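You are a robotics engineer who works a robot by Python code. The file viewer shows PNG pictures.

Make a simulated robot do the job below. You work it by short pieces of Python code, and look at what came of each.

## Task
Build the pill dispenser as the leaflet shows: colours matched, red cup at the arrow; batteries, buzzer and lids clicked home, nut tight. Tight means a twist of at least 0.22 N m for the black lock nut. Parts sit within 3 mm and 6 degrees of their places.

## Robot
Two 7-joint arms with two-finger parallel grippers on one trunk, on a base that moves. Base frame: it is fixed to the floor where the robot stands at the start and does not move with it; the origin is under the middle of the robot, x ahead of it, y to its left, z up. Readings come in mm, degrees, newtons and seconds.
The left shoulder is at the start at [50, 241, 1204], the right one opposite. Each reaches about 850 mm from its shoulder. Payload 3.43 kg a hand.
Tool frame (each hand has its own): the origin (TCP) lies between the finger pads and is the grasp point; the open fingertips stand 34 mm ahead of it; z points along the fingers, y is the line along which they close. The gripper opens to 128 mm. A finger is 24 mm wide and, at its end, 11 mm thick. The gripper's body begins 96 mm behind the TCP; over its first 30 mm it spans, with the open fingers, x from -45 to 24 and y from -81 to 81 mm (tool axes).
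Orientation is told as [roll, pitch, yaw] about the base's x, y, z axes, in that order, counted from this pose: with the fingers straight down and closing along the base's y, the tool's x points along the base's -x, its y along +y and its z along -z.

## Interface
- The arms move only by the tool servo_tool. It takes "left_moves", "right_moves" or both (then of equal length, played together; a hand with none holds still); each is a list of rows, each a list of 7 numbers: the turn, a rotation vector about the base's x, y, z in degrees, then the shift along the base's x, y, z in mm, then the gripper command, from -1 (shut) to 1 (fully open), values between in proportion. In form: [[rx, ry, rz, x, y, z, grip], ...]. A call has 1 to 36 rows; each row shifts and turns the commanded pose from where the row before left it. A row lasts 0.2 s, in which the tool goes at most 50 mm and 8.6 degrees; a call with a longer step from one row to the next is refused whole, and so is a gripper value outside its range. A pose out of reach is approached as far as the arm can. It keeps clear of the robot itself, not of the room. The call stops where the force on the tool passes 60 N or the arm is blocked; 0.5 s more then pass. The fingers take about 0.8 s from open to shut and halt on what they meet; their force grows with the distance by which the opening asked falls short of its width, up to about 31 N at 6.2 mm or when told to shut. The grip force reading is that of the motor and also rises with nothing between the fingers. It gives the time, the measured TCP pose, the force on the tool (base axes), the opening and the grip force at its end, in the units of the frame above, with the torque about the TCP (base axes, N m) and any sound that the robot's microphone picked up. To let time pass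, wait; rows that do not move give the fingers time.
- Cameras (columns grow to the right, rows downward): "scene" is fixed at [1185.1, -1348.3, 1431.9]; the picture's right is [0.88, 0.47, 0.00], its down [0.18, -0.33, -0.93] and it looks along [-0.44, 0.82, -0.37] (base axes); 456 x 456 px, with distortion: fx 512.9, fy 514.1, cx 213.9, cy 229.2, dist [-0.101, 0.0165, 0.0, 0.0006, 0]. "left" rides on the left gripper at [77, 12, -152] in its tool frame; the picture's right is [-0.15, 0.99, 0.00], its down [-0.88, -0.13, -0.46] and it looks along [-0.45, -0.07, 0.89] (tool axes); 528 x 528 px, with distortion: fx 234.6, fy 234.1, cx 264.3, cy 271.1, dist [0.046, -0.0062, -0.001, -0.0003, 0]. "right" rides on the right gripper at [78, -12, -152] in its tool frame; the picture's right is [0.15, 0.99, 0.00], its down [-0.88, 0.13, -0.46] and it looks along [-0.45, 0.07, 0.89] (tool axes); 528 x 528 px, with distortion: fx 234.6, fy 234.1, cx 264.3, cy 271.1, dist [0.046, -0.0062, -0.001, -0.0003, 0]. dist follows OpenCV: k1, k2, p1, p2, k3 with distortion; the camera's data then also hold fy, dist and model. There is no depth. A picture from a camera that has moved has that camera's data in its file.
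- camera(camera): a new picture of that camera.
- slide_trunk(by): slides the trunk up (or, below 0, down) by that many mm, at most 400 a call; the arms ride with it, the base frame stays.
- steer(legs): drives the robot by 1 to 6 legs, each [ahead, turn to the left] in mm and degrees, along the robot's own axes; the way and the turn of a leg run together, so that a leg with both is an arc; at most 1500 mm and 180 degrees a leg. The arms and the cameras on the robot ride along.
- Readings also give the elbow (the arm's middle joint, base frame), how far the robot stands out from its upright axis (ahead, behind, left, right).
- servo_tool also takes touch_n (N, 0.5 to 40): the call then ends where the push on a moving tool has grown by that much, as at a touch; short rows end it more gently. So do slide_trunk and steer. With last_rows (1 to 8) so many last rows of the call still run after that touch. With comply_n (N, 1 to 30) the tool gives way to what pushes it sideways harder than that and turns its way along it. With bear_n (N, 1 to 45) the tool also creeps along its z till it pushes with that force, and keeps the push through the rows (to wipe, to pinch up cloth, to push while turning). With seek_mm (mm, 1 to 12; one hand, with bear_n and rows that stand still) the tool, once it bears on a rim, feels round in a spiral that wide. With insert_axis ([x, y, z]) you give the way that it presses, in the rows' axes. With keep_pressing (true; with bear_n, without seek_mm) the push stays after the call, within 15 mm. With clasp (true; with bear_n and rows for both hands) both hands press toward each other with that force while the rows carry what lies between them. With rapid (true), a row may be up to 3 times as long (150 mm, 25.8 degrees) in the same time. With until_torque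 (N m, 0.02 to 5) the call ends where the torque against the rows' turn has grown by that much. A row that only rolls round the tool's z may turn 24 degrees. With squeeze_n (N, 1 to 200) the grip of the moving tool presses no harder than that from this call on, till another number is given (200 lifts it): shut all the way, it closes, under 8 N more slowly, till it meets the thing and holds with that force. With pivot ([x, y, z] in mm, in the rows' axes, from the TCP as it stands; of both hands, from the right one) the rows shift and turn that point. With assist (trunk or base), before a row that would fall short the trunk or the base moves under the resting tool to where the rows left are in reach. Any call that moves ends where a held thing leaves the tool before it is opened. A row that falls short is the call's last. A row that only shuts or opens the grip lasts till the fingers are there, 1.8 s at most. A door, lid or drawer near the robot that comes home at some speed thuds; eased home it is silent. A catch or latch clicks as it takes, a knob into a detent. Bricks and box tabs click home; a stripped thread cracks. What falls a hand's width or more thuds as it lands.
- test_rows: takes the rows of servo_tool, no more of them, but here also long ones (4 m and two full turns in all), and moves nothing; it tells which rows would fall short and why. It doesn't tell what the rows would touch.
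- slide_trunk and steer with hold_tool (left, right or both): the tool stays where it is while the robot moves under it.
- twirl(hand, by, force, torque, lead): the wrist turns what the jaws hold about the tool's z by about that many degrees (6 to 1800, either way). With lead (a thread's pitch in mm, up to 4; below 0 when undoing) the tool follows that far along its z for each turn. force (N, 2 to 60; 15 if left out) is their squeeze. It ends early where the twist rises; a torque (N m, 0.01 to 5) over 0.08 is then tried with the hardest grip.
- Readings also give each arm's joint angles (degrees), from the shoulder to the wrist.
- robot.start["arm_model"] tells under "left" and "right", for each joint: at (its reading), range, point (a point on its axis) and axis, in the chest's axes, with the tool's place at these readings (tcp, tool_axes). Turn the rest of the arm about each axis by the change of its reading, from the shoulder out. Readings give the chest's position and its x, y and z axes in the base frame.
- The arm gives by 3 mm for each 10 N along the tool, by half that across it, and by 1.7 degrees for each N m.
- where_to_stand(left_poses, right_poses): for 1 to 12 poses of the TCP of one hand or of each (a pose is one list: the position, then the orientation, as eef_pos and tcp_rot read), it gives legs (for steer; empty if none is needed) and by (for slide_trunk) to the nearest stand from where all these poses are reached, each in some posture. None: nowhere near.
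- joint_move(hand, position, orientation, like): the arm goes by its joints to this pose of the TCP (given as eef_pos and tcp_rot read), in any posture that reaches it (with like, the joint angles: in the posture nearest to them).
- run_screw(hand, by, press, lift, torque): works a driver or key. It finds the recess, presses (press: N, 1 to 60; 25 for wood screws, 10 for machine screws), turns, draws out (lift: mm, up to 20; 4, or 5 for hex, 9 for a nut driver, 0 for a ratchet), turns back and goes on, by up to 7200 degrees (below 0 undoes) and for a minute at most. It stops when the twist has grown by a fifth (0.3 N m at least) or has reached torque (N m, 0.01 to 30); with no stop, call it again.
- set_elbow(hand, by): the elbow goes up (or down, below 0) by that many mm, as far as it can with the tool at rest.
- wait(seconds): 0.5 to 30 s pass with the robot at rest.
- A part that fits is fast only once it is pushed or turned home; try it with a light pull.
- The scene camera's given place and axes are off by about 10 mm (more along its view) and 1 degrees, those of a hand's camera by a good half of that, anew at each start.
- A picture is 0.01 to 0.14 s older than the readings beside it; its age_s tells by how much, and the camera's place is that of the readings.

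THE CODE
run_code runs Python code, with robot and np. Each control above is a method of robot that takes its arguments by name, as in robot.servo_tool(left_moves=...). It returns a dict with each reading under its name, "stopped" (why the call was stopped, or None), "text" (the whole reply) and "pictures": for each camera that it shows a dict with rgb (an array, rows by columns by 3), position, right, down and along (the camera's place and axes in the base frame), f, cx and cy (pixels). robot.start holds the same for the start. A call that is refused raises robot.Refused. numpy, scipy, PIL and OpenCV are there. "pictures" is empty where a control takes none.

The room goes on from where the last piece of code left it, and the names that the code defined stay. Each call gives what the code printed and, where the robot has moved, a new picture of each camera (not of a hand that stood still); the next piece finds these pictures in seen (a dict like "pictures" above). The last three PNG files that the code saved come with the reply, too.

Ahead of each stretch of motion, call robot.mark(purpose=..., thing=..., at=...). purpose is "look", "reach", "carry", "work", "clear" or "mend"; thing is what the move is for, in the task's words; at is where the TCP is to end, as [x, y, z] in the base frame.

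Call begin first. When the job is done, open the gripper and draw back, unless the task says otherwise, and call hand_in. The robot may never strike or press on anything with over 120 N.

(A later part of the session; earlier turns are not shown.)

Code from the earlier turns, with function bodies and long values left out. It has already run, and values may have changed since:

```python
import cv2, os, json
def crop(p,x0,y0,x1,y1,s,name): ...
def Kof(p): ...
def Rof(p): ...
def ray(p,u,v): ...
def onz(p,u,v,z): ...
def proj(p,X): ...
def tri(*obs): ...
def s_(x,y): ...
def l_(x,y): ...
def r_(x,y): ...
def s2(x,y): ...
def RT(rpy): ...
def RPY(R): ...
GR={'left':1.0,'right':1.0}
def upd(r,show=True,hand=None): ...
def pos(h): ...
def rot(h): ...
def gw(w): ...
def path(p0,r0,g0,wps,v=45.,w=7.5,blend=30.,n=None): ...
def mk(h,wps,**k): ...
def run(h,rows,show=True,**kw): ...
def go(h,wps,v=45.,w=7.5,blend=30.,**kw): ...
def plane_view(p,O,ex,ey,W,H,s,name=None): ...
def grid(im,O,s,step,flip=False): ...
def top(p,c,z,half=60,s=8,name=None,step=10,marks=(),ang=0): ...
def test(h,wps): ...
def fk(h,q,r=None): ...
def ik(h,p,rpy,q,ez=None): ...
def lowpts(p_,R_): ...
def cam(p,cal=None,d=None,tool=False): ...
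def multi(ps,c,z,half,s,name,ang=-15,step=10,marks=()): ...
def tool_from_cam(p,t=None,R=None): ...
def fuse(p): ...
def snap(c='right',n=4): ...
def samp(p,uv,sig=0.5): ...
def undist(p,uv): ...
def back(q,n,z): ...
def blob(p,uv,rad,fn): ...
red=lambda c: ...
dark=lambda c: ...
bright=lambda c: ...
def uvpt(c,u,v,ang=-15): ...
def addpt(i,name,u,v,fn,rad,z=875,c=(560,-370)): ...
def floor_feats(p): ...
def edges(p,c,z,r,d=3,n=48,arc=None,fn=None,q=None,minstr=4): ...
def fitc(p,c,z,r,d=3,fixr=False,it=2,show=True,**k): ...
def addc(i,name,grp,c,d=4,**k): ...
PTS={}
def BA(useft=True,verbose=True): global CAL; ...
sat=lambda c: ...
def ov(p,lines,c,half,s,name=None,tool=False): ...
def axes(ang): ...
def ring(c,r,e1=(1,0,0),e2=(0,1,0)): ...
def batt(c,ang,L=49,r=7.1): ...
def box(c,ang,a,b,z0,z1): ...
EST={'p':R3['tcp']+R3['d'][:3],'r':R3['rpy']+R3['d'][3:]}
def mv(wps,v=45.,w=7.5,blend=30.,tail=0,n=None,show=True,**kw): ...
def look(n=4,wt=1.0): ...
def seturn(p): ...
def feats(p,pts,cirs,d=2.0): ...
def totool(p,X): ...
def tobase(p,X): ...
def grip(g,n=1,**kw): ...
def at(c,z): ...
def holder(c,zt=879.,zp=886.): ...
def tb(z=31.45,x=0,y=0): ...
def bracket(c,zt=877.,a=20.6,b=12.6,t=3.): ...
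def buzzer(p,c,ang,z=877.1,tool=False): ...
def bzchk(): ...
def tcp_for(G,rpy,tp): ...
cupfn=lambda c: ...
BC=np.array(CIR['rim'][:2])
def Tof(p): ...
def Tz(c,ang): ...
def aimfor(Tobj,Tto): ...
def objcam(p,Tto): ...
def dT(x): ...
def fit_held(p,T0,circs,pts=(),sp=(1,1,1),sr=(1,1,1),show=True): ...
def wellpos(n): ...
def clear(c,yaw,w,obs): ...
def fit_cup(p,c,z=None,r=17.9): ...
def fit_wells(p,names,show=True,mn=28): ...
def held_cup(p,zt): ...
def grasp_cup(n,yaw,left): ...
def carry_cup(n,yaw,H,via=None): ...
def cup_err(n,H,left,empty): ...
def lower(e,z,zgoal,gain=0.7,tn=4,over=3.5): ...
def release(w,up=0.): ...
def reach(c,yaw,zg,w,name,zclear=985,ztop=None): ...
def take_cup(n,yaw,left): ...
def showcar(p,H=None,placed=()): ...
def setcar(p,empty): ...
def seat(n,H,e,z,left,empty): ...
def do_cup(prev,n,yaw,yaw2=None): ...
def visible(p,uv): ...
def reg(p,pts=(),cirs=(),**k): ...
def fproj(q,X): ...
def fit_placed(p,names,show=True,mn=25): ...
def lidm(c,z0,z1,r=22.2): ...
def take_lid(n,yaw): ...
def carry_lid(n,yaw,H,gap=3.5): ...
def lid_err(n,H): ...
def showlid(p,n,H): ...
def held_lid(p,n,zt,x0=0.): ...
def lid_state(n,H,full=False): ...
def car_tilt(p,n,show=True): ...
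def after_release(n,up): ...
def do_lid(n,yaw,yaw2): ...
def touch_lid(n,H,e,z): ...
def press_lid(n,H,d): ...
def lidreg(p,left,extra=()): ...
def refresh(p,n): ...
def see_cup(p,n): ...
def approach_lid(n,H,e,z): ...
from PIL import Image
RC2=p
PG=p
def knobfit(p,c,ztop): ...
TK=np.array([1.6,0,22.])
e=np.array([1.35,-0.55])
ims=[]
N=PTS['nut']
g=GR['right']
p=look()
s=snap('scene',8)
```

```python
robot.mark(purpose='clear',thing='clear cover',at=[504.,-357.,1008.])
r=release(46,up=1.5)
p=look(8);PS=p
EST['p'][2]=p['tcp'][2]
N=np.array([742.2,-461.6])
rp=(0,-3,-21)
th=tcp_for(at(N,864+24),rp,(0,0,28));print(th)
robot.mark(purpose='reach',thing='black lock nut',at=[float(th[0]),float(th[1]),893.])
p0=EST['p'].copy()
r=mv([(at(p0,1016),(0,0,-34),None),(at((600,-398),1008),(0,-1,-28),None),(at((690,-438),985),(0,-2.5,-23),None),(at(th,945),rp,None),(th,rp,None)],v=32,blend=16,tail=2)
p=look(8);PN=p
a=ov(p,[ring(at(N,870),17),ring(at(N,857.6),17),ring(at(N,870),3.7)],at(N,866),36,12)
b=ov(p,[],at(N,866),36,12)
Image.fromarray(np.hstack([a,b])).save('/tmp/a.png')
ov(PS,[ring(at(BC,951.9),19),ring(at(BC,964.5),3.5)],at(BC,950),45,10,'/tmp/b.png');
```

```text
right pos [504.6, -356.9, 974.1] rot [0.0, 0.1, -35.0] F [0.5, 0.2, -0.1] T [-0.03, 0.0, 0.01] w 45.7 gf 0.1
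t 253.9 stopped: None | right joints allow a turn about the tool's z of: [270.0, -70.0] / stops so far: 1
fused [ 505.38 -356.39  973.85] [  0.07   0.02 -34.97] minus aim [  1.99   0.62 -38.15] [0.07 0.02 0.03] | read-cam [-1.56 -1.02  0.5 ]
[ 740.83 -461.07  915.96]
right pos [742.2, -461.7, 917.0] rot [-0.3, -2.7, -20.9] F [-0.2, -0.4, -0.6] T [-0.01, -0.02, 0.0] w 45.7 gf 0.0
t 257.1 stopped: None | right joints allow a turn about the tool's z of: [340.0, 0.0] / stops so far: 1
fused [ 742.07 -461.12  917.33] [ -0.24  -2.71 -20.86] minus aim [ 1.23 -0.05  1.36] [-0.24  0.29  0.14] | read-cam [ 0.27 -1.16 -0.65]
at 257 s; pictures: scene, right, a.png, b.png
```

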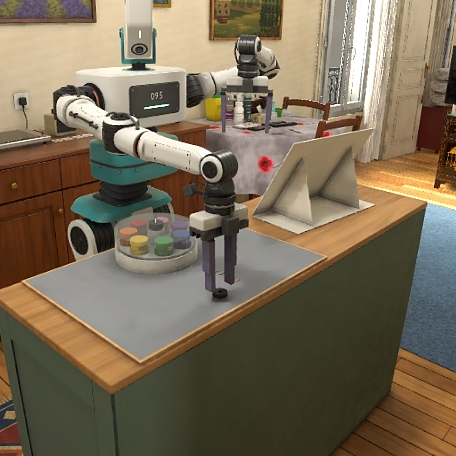

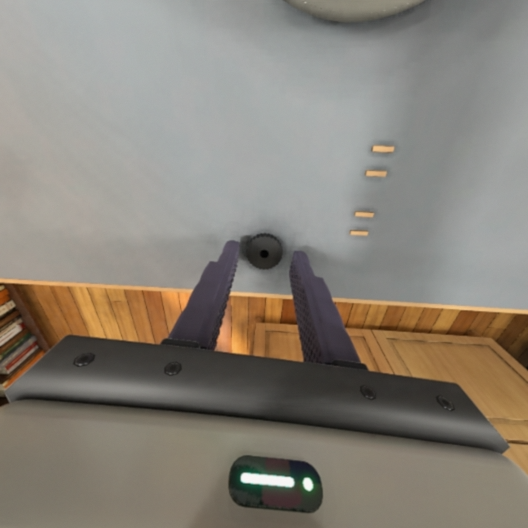

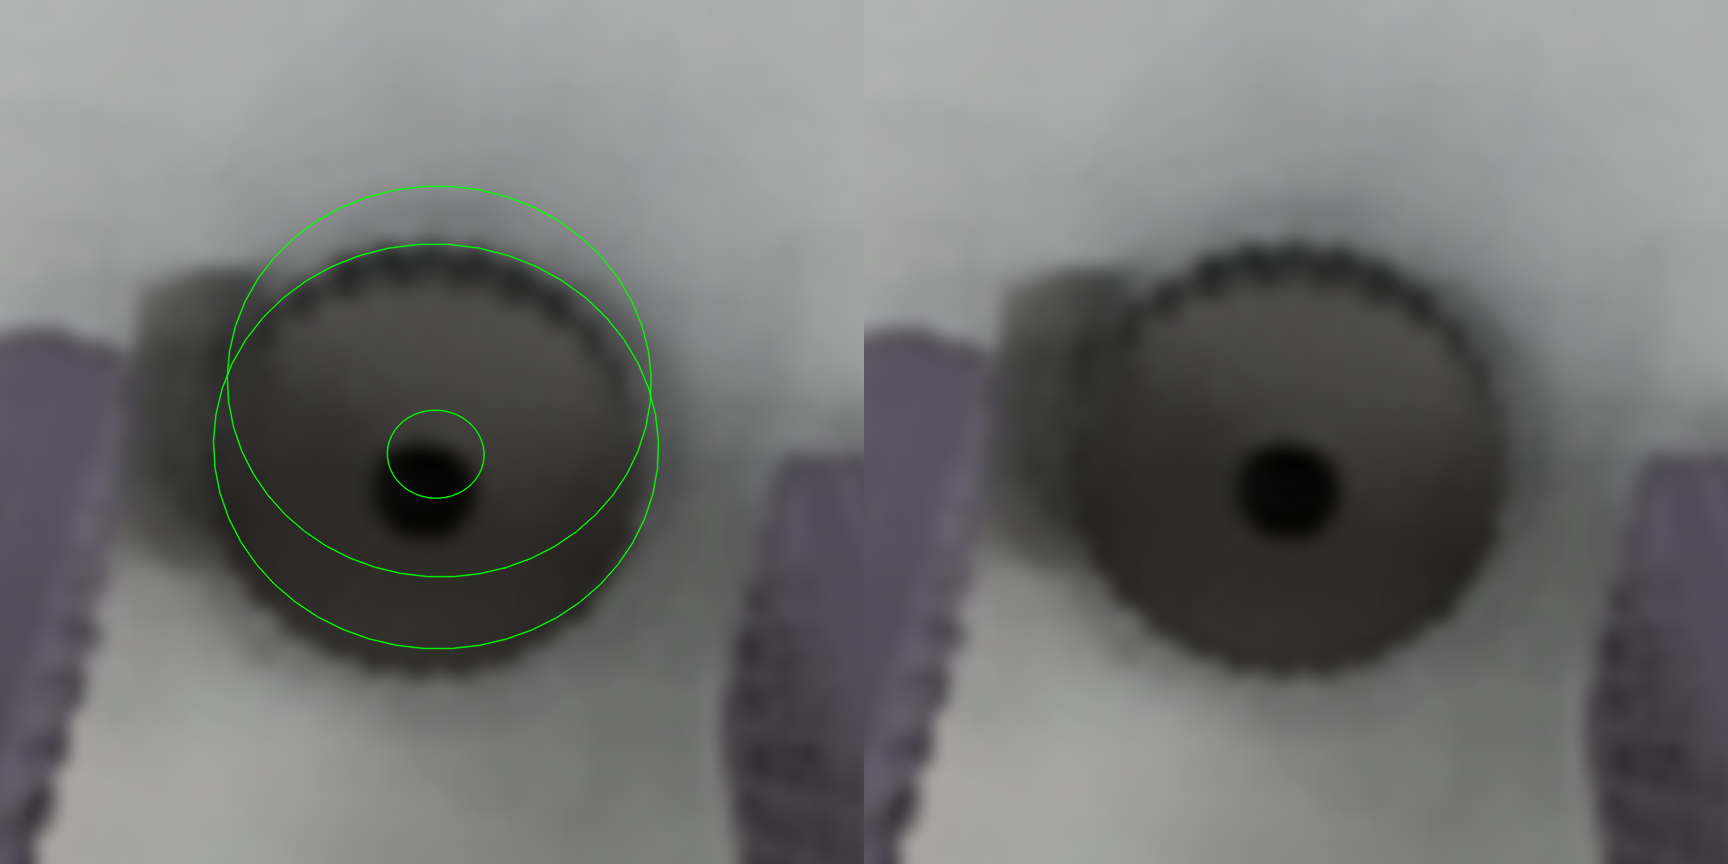

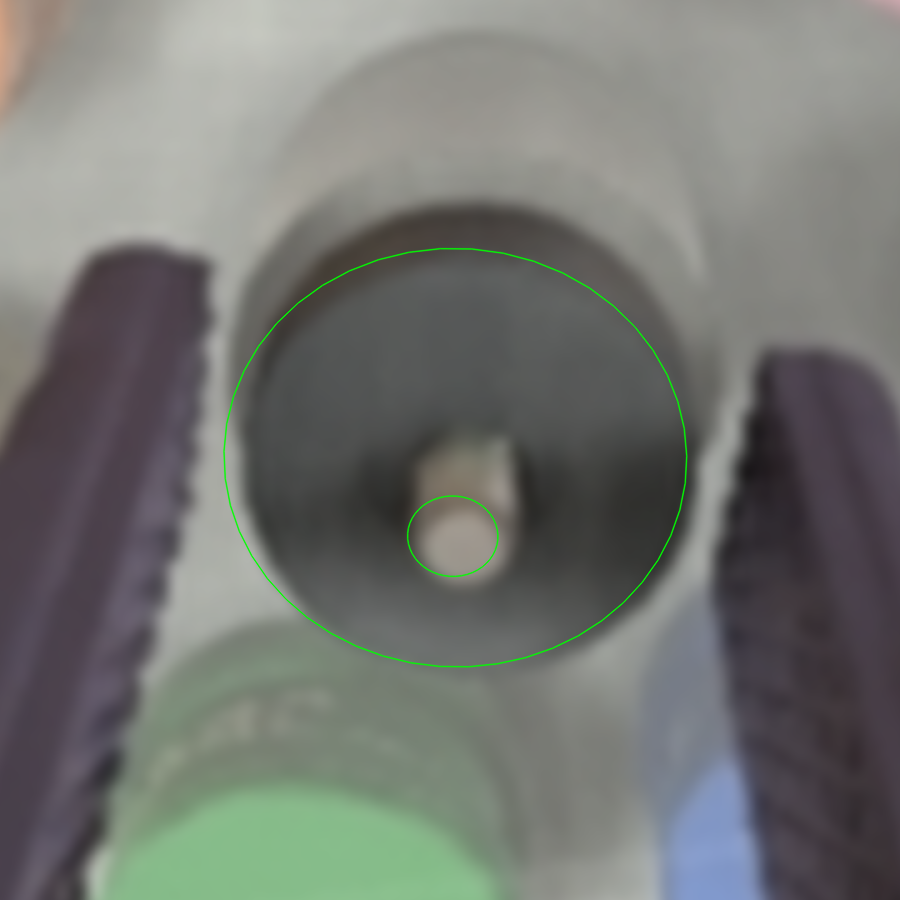

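```python
def holeuv(p,X,R=6):
    m=fproj(cam(p),X)[0];im=p['rgb'].astype(float).mean(2)
    x0,y0=np.round(m).astype(int)
    sub=im[y0-R:y0+R+1,x0-R:x0+R+1];k=np.unravel_index(cv2.GaussianBlur(sub,(0,0),1.2).argmin(),sub.shape)
    x0+=k[1]-R;y0+=k[0]-R
    sub=im[y0-R:y0+R+1,x0-R:x0+R+1];yy,xx=np.mgrid[-R:R+1,-R:R+1]
    rr=np.hypot(xx,yy);ringm=(rr>R-1)&(rr<R+.5)
    A=np.c_[xx[ringm],yy[ringm],np.ones(ringm.sum())];co=np.linalg.lstsq(A,sub[ringm],rcond=None)[0]
    bg=co[0]*xx+co[1]*yy+co[2]
    w=np.clip((bg-sub)/(bg-sub.min()),0,1)*(rr<R-.3);w[w<.2]=0
    return np.array([x0+(w*xx).sum()/w.sum(),y0+(w*yy).sum()/w.sum()])
obs=[]
for pp in (RC2,PG,PN):
    uv=holeuv(pp,at(N,872),7 if pp is PN else 6);obs.append((cam(pp),*uv));print(uv)
print(tri(*obs),tri(obs[0],obs[2]),tri(obs[1],obs[2]))
for z in (868,870,872,874):
    X=back(cam(PN),undist(PN,np.array([obs[2][1:]])),z)[0];print(z,X,totool(PN,X))
ims=[]
for pp,o in zip((PG,PN),obs[1:]):
    X=back(cam(pp),undist(pp,np.array([o[1:]])),873)[0]
    g=pp.copy();g['rgb']=(255*(pp['rgb']/255.)**0.6).astype(np.uint8)
    ims.append(ov(g,[ring(X,16.5),ring(at(X,863),16.5),ring(X,4)],at(X,868),32,12))
    ims.append(ov(g,[],at(X,868),32,12))
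Image.fromarray(np.vstack([np.hstack(ims[:2]),np.hstack(ims[2:])])).save('/tmp/a.png')
s=snap('scene',10);crop(s,195,270,245,315,18,'/tmp/s.png')
```

```text
[420.08 267.57]
[435.27 267.34]
[263.87 253.46]
(array([ 744.4 , -462.85,  870.94]), [0.3, 0.5, 0.3]) (array([ 744.43, -462.91,  871.37]), [0.0, 0.0]) (array([ 744.43, -462.85,  870.65]), [0.4, 0.4])
868 [ 746.03 -463.33  868.  ] [-2.15 -0.45 49.48]
870 [ 745.1  -463.09  870.  ] [-1.29 -0.56 47.44]
872 [ 744.16 -462.84  872.  ] [-0.42 -0.67 45.4 ]
874 [ 743.23 -462.6   874.  ] [ 0.44 -0.78 43.36]
at 257 s; pictures: a.png, s.png
```

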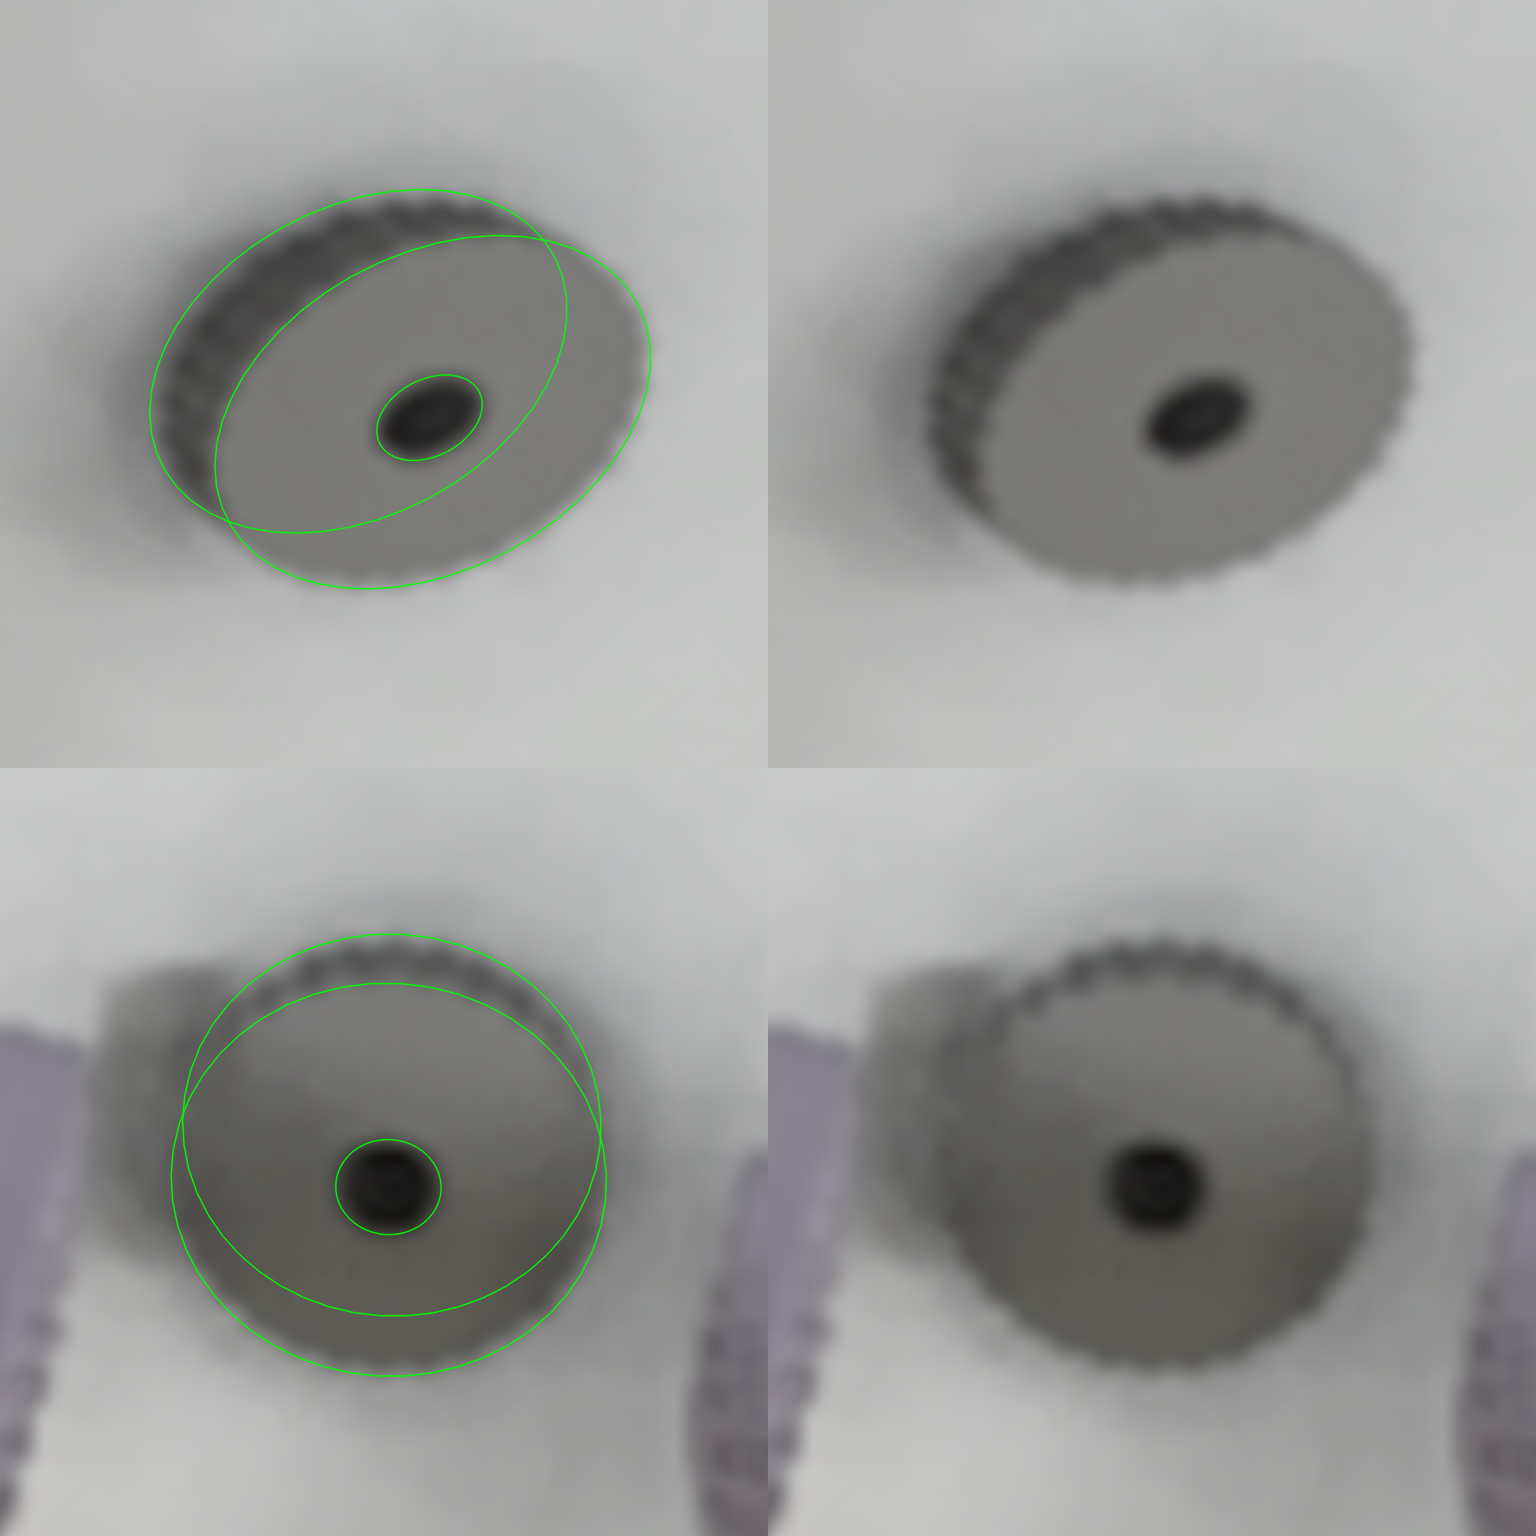

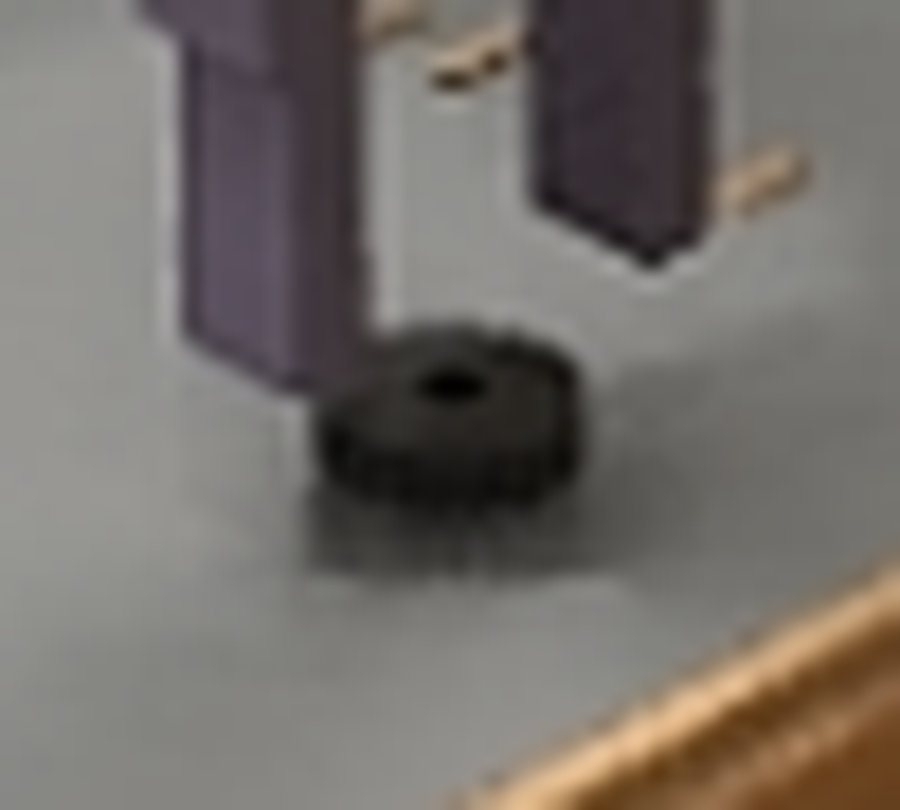

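```python
NC=np.array([744.1,-462.8])
t=tcp_for(at(NC,867.5),PN['rpy'],(0,0,27.5));e=t-PN['tcp'];print(t,e)
tgt=EST['p']+np.array([0.85*e[0],0.85*e[1],0]);tgt[2]=894.3
r=mv([(tgt,None,None)],v=8,tail=1,touch_n=4)
p=look(8);PN2=p
uv=holeuv(p,at(NC,872),7)
print(tri(obs[0],obs[1],obs[2],(cam(p),*uv)))
X=back(cam(p),undist(p,uv[None]),872)[0];print(X,totool(p,X))
ov(p,[ring(X,16.2),ring(at(X,863),16.2),ring(X,4)],at(X,868),40,10,'/tmp/a.png')
s=snap('scene',10);crop(s,195,270,245,315,18,'/tmp/s.png')
```

```text
[ 742.93 -462.23  894.97] [  0.86  -1.11 -22.36]
right pos [743.0, -463.0, 895.5] rot [-0.2, -2.8, -20.9] F [-0.1, -0.3, 0.2] T [-0.01, -0.02, 0.02] w 45.7 gf 0.0
t 258.6 stopped: None | right joints allow a turn about the tool's z of: [340.0, 0.0] / stops so far: 1
fused [ 743.53 -462.41  895.43] [ -0.14  -2.82 -20.94] minus aim [ 1.97 -0.39  1.13] [-0.14  0.18  0.06] | read-cam [-1.07 -1.18  0.15]
(array([ 744.28, -462.99,  871.22]), [0.2, 0.6, 0.2, 0.3])
[ 744.05 -463.11  872.  ] [ 0.43 -0.41 23.43]
at 259 s; pictures: scene, right, a.png, s.png
```

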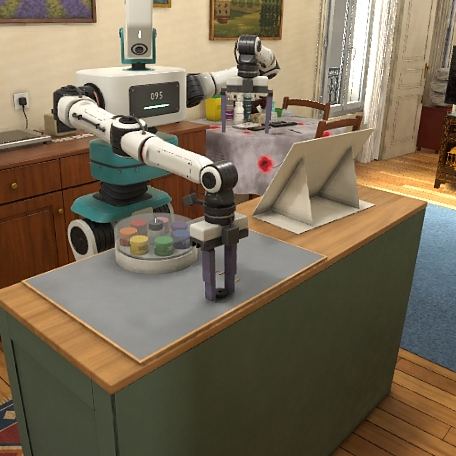

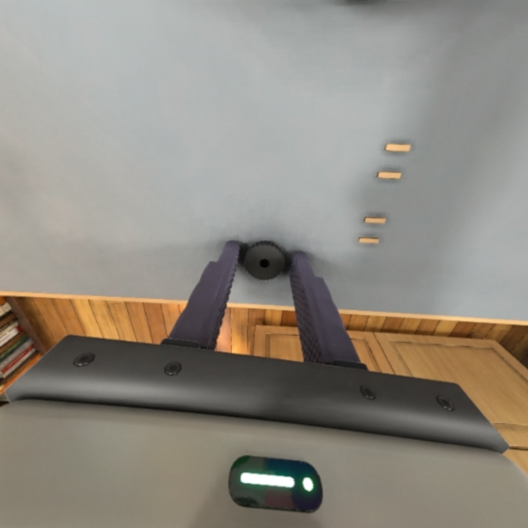

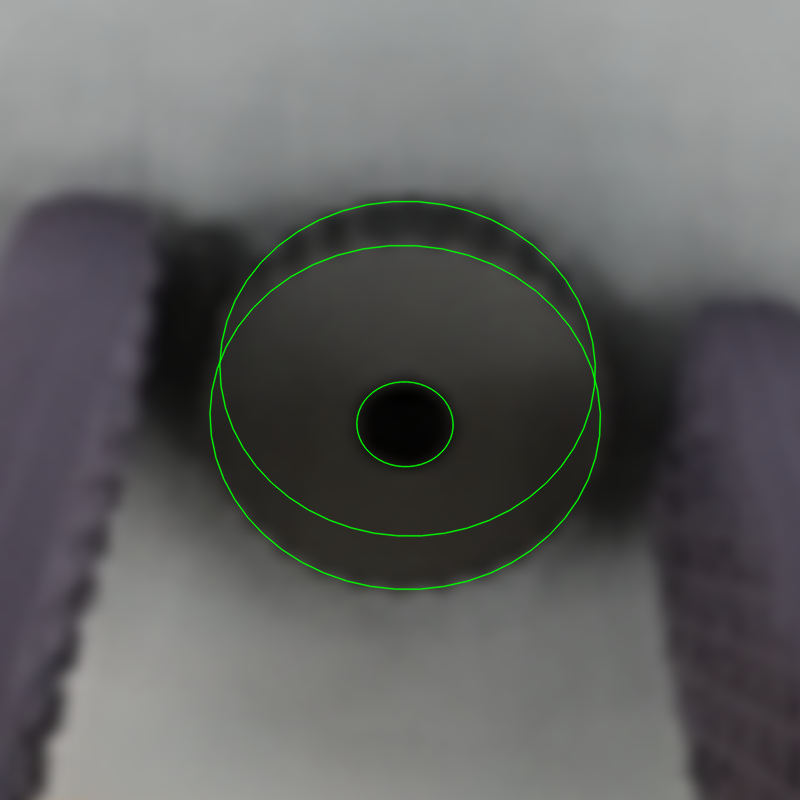

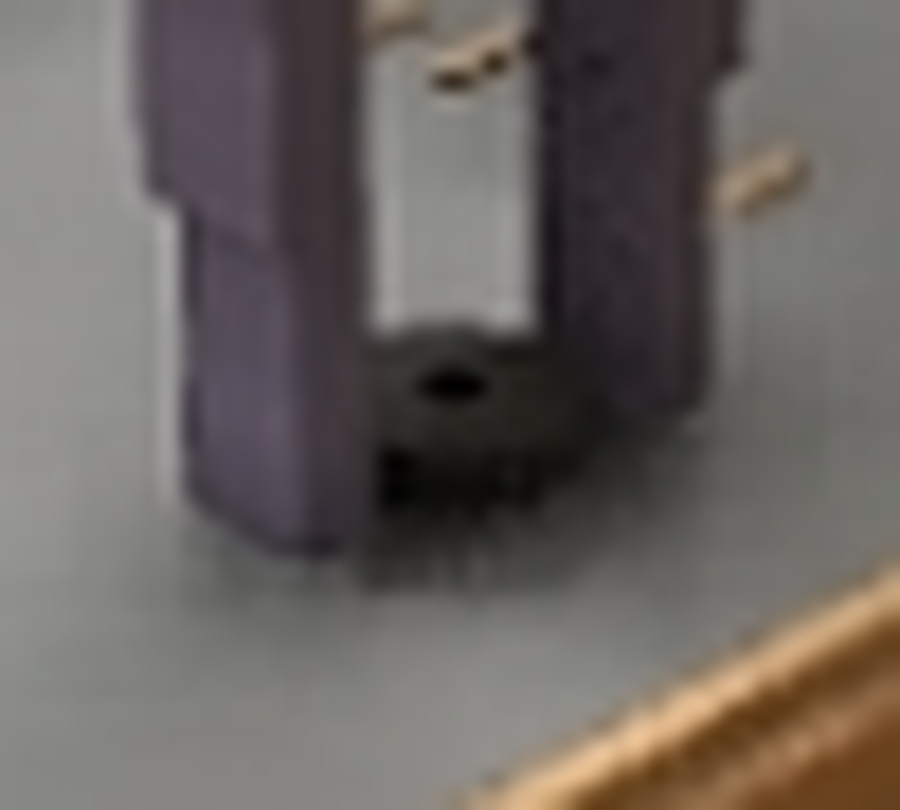

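```python
r=grip(-1,squeeze_n=200)
p=look(8);PN3=p
uv=holeuv(p,at(NC,872),7)
X=back(cam(p),undist(p,uv[None]),871.7)[0];TN=totool(p,X);print(X,TN)
TNB=totool(p,at(X,857.6));print('bottom',TNB)
ov(p,[ring(X,16.2),ring(at(X,863),16.2),ring(X,4)],at(X,868),40,10,'/tmp/a.png')
for yaw in (15,25,30):
    rp=(-0.25,-2.9,yaw)
    t=tcp_for(at(BC,969),rp,TNB)
    test('right',[(at((735,-458),940),(-.1,-3,-21)),(at((650,-420),1005),(-.2,-2.9,-8)),(at(t,1012),rp),(at(t,992),rp)]+[(tcp_for(at(BC,953),(-.25,-2.9,y),TNB),(-.25,-2.9,y)) for y in np.arange(yaw-30,-301,-30)])
```

```text
right pos [742.7, -463.0, 895.4] rot [-0.1, -3.2, -20.6] F [-1.0, 0.0, 0.6] T [0.01, 0.01, 0.01] w 31.9 gf 31.0
t 259.8 stopped: None | right joints allow a turn about the tool's z of: [340.0, 0.0] / stops so far: 1
fused [ 742.71 -462.48  895.68] [ -0.11  -3.09 -20.58] minus aim [ 1.15 -0.47  1.38] [-0.11 -0.09  0.42] | read-cam [-0.02 -1.04 -0.56]
[ 743.7  -463.02  871.7 ] [ 0.18 -0.11 24.01]
bottom [ 0.94 -0.08 38.08]
(array([ 502.73, -357.45,  991.08]), (-0.25, -2.9, np.int64(-285))) every row is in reach
(array([ 502.89, -357.52,  991.08]), (-0.25, -2.9, np.int64(-275))) every row is in reach
(array([ 502.51, -357.29,  991.08]), (-0.25, -2.9, np.int64(-300))) every row is in reach
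at 260 s; pictures: scene, right, a.png
```

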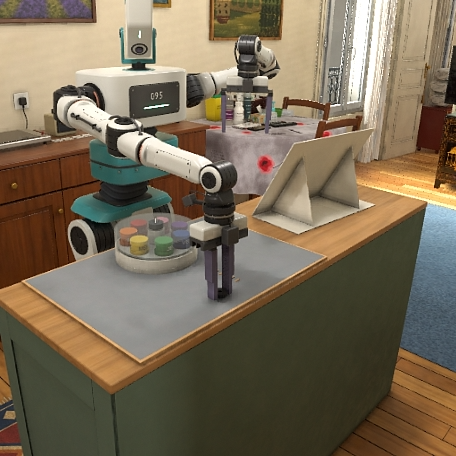

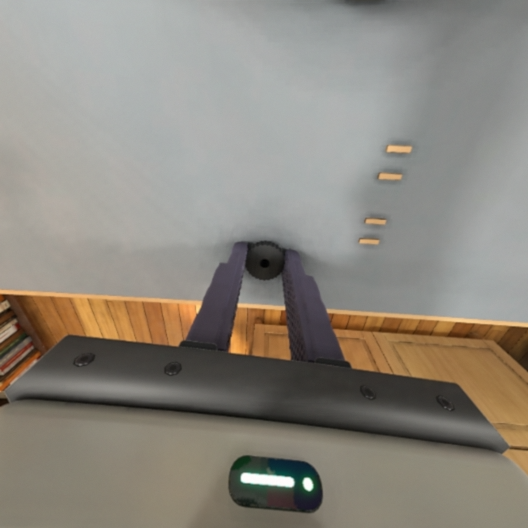

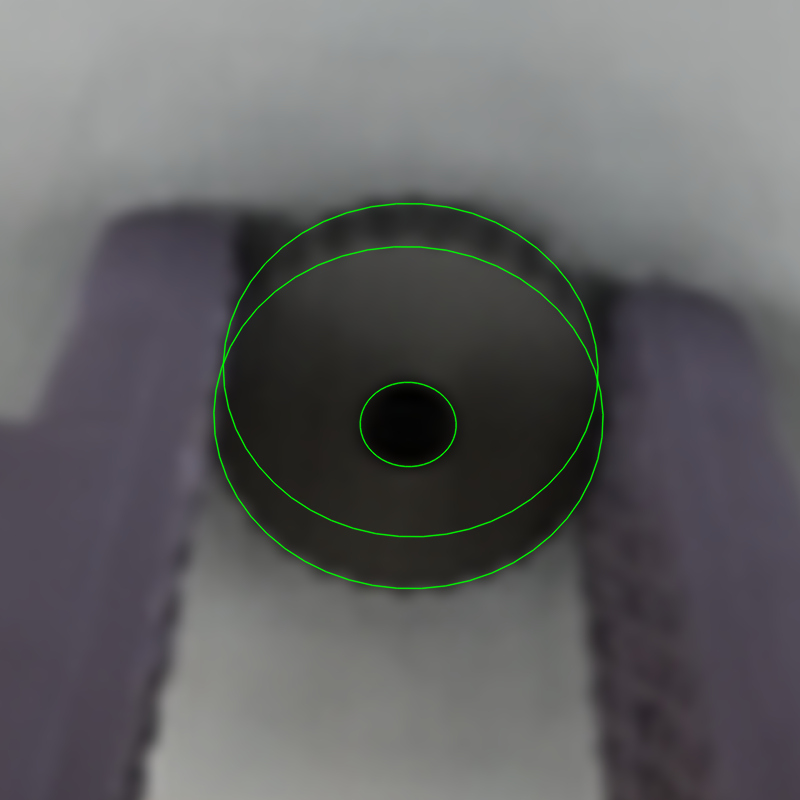

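```python
rp=(-0.2,-3.05,28)
t=tcp_for(at(BC,970.5),rp,TNB)+np.array([-0.7,0.2,0]);print(t)
robot.mark(purpose='carry',thing='black lock nut',at=[float(t[0]),float(t[1]),1000.])
r=mv([(at((738,-460),935),(-.05,-3,-21),None),(at((660,-425),1005),(-.15,-3.03,-8),None),(at((560,-382),1020),(-.2,-3.05,14),None),(at(t,1018),rp,None),(t,rp,None)],v=26,w=6,blend=16,tail=3)
p=look(10);PN4=p
ov(p,[ring(TN,16.2),ring(TN,4)],TN+[0,0,8],45,10,'/tmp/a.png',tool=True)
nb=tobase(p,TNB);print('nut bottom',nb,'top',tobase(p,TN))
o1=fitc(p,BC,893.7,106,3.0,fn=bright,fixr=False)
a0=p['rpy'][2]+180
o2=fitc(p,BC,937.9,19,2.5,fn=dark,fixr=True,arc=(a0-70,a0+70))
print('err rim',nb[:2]-o1[0],'err knob',nb[:2]-o2[0])
ov(p,[ring(at(o1[0],893.7),106),ring(at(o2[0],937.9),19),ring(at(o2[0],951.9),19)],at(BC,900),115,4,'/tmp/b.png')
s=snap('scene',10);crop(s,130,190,180,240,18,'/tmp/s.png')
```

```text
[ 501.46 -356.68 1008.58]
right pos [504.2, -356.4, 1009.8] rot [0.1, -2.8, 28.2] F [-0.7, 0.3, 0.2] T [0.03, 0.01, 0.02] w 31.9 gf 30.3
t 263.5 stopped: None | right joints allow a turn about the tool's z of: [330.0, 0.0] / stops so far: 1
fused [ 504.22 -356.12 1009.63] [ 0.08 -2.88 28.24] minus aim [2.75 0.57 1.04] [0.28 0.17 0.24] | read-cam [-0.04 -0.57  0.35]
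nut bottom [ 505.09 -355.68  971.54] top [ 505.16 -355.7   985.64]
c [ 503.79 -355.95] r 106.17 n 31 med 0.07
c [ 504.47 -355.47] r 19.00 n 48 med 0.09
err rim [1.3  0.27] err knob [ 0.62 -0.21]
at 264 s; pictures: scene, right, a.png, b.png, s.png
```

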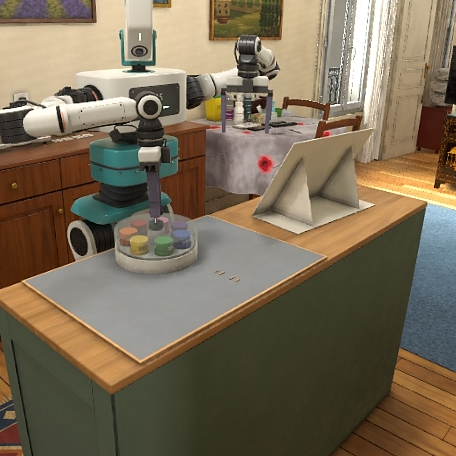

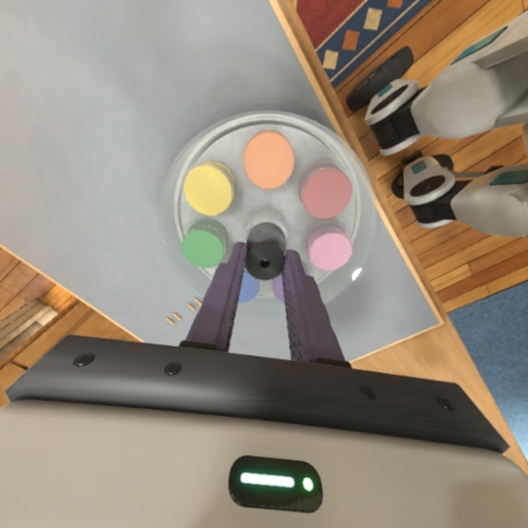

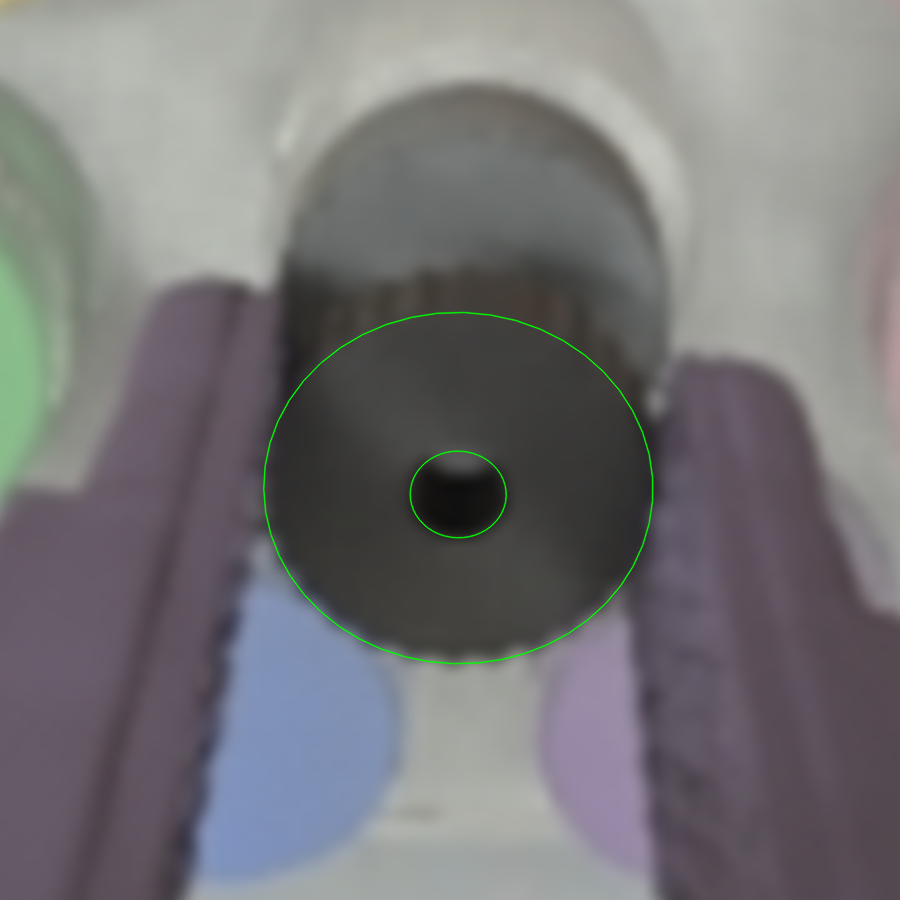

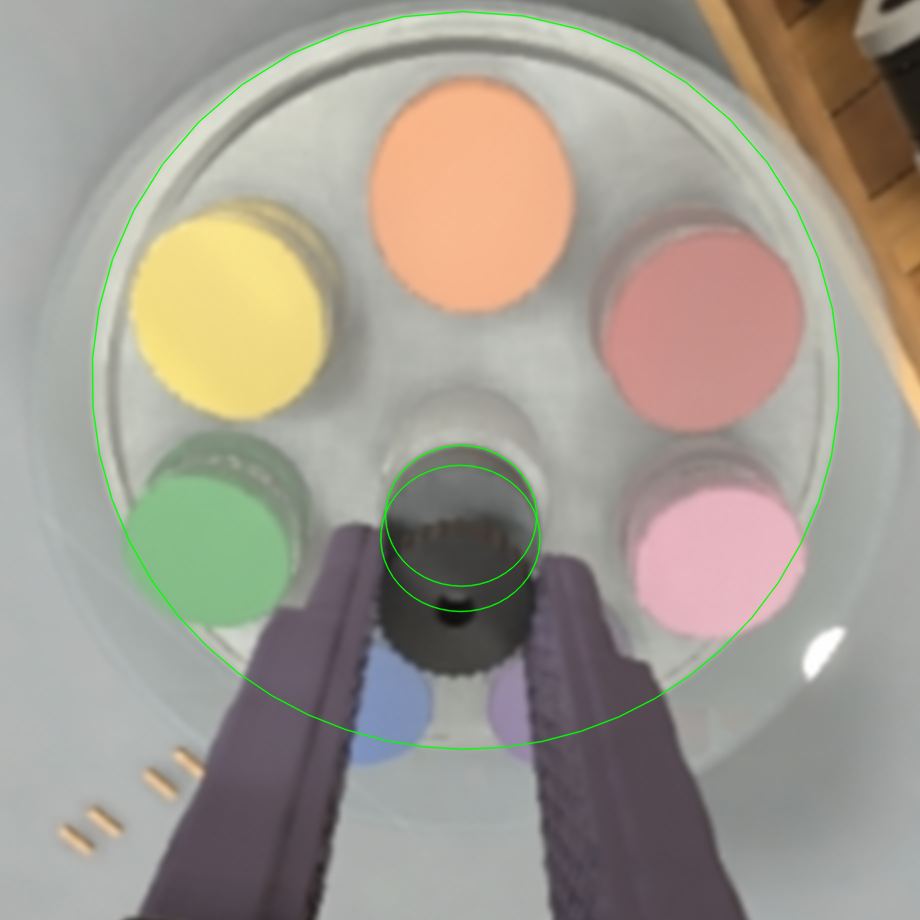

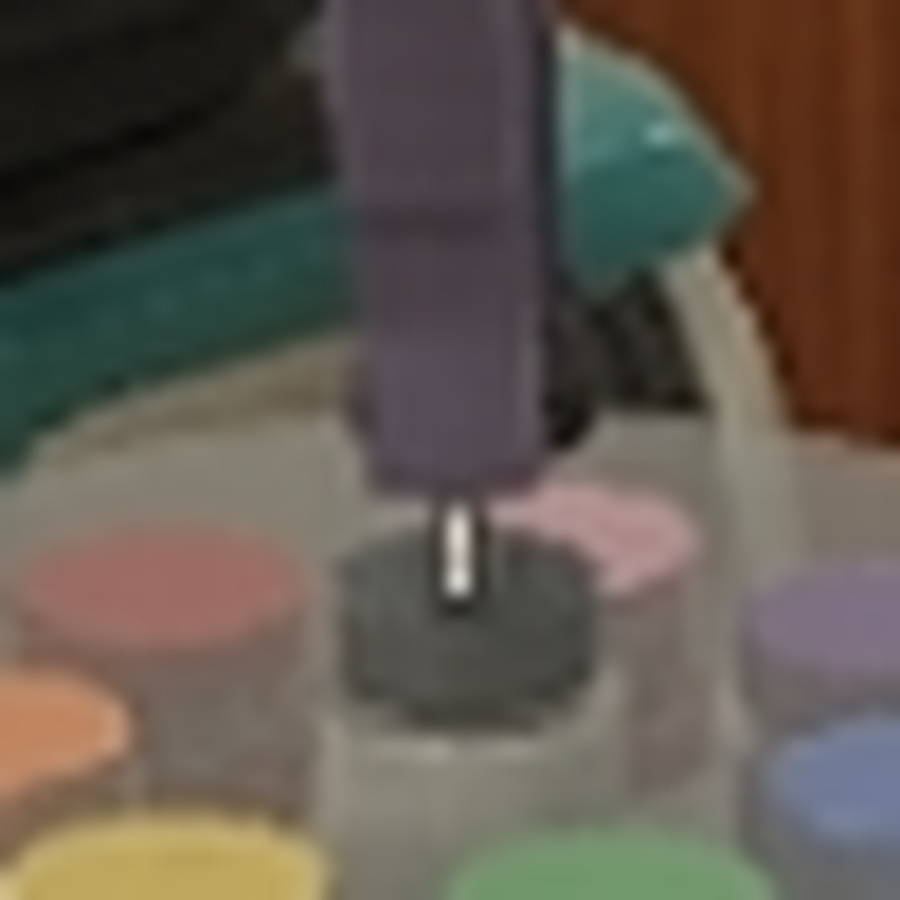

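```python
a0=PS['rpy'][2]
k1=fitc(PS,BC+np.array([.8,1]),951.9,19,2.5,fn=dark,fixr=True,arc=(a0-70,a0+70))
k2=fitc(PS,BC+np.array([.8,1]),937.9,19,2.5,fn=dark,fixr=True,arc=(a0+110,a0+250))
rm=fitc(PS,BC,893.7,106,3.0,fn=bright,fixr=False)
for z in (963.5,964.5,965.5):
    sp=fitc(PS,BC+np.array([.8,.5]),z,3.7,1.6,fn=bright,arc=(a0-100,a0+100))
    print(z,sp[0]-k2[0],sp[0]-rm[0])
ov(PS,[ring(at(k1[0],951.9),19),ring(at(k2[0],937.9),19),ring(at(sp[0],965.5),sp[1]),ring(at(sp[0],952),sp[1])],at(BC,950),30,15,'/tmp/b.png');
```

```text
c [ 504.5  -355.69] r 19.00 n 47 med 0.12
c [ 504.71 -355.83] r 19.00 n 48 med 0.01
c [ 504.21 -355.79] r 105.77 n 30 med 0.09
c [ 504.57 -356.22] r 3.46 n 48 med 0.02
963.5 [-0.13 -0.39] [ 0.36 -0.43]
c [ 504.14 -356.  ] r 3.41 n 48 med 0.01
964.5 [-0.57 -0.17] [-0.07 -0.21]
c [ 503.66 -355.75] r 3.41 n 48 med 0.00
965.5 [-1.04  0.08] [-0.55  0.05]
at 264 s; pictures: b.png
```

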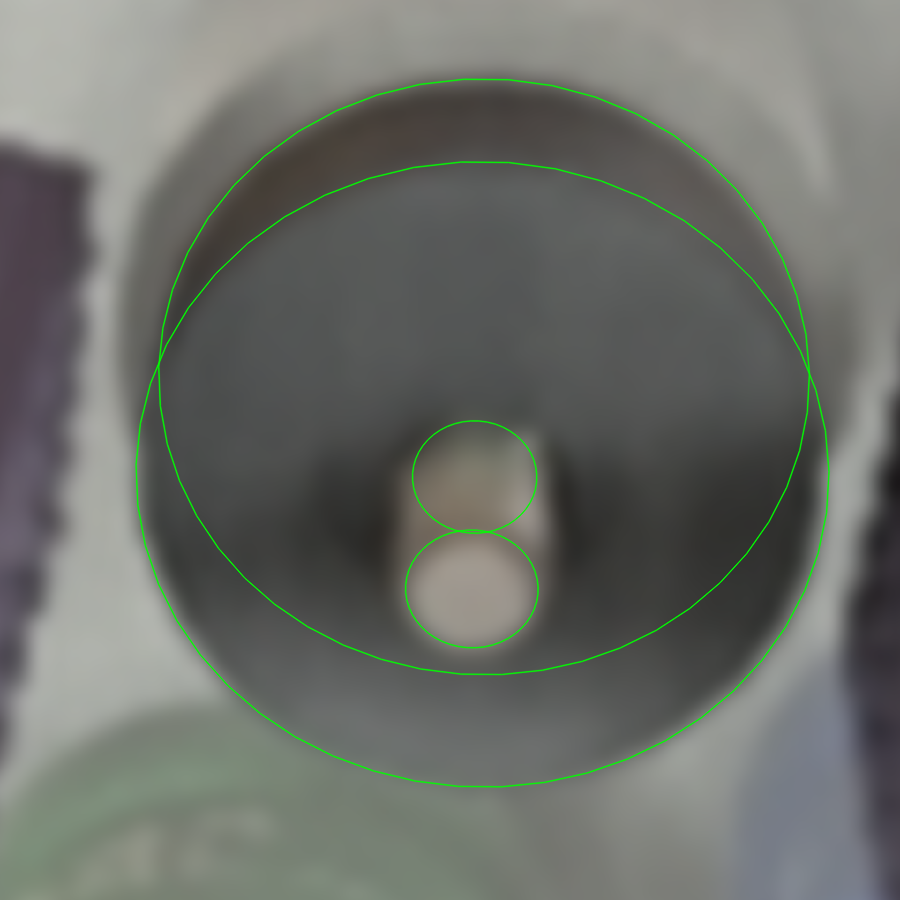

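```python
g=GR['right']
rows=[[0,0,0,-1.0,-0.1,-0.6,g]]+[[0,0,0,0,0,-1.4,g]]*14
r=run('right',[[float(x) for x in w] for w in rows],touch_n=3)
p=look(10);PN5=p
ov(p,[ring(TN,16.2),ring(TN,4)],TN+[0,0,8],45,10,'/tmp/a.png',tool=True)
nb=tobase(p,TNB);print('nut bottom',nb,'top',tobase(p,TN))
o1=fitc(p,BC,893.7,106,3.0,fn=bright,fixr=False)
a0=p['rpy'][2]+180
o2=fitc(p,BC,937.9,19,2.5,fn=dark,fixr=True,arc=(a0-60,a0+60))
print('err rim',nb[:2]-o1[0],'err knob',nb[:2]-o2[0]+[.5,.2])
s=snap('scene',10);crop(s,130,190,180,240,18,'/tmp/s.png')
```

```text
right pos [501.1, -357.4, 994.9] rot [-0.2, -3.0, 28.2] F [-0.3, 0.3, 0.0] T [-0.05, -0.06, -0.02] w 32.0 gf 30.9
t 266.6 stopped: stopped in row 13 (right hand): the force on the tool changed by as much as was asked; the commanded pose now lies on the row's line, as far along as the tool got | right joints allow a turn about the tool's z of: [330.0, 0.0] / stops so far: 1 / stopped in row 13 (right hand): the force on the tool changed by as much as was asked; the commanded pose now lies on the row's line, as far along as the tool got
fused [ 502.16 -357.05  994.97] [-0.11 -2.98 28.21] minus aim [  0.69  -0.37 -13.61] [0.09 0.07 0.21] | read-cam [-2.11 -0.71 -0.14]
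nut bottom [ 503.15 -356.69  956.89] top [ 503.17 -356.68  970.99]
c [ 503.91 -356.28] r 106.28 n 31 med 0.11
c [ 504.43 -355.74] r 19.00 n 48 med 0.09
err rim [-0.77 -0.42] err knob [-0.78 -0.75]
at 267 s; pictures: scene, right, a.png, s.png
```

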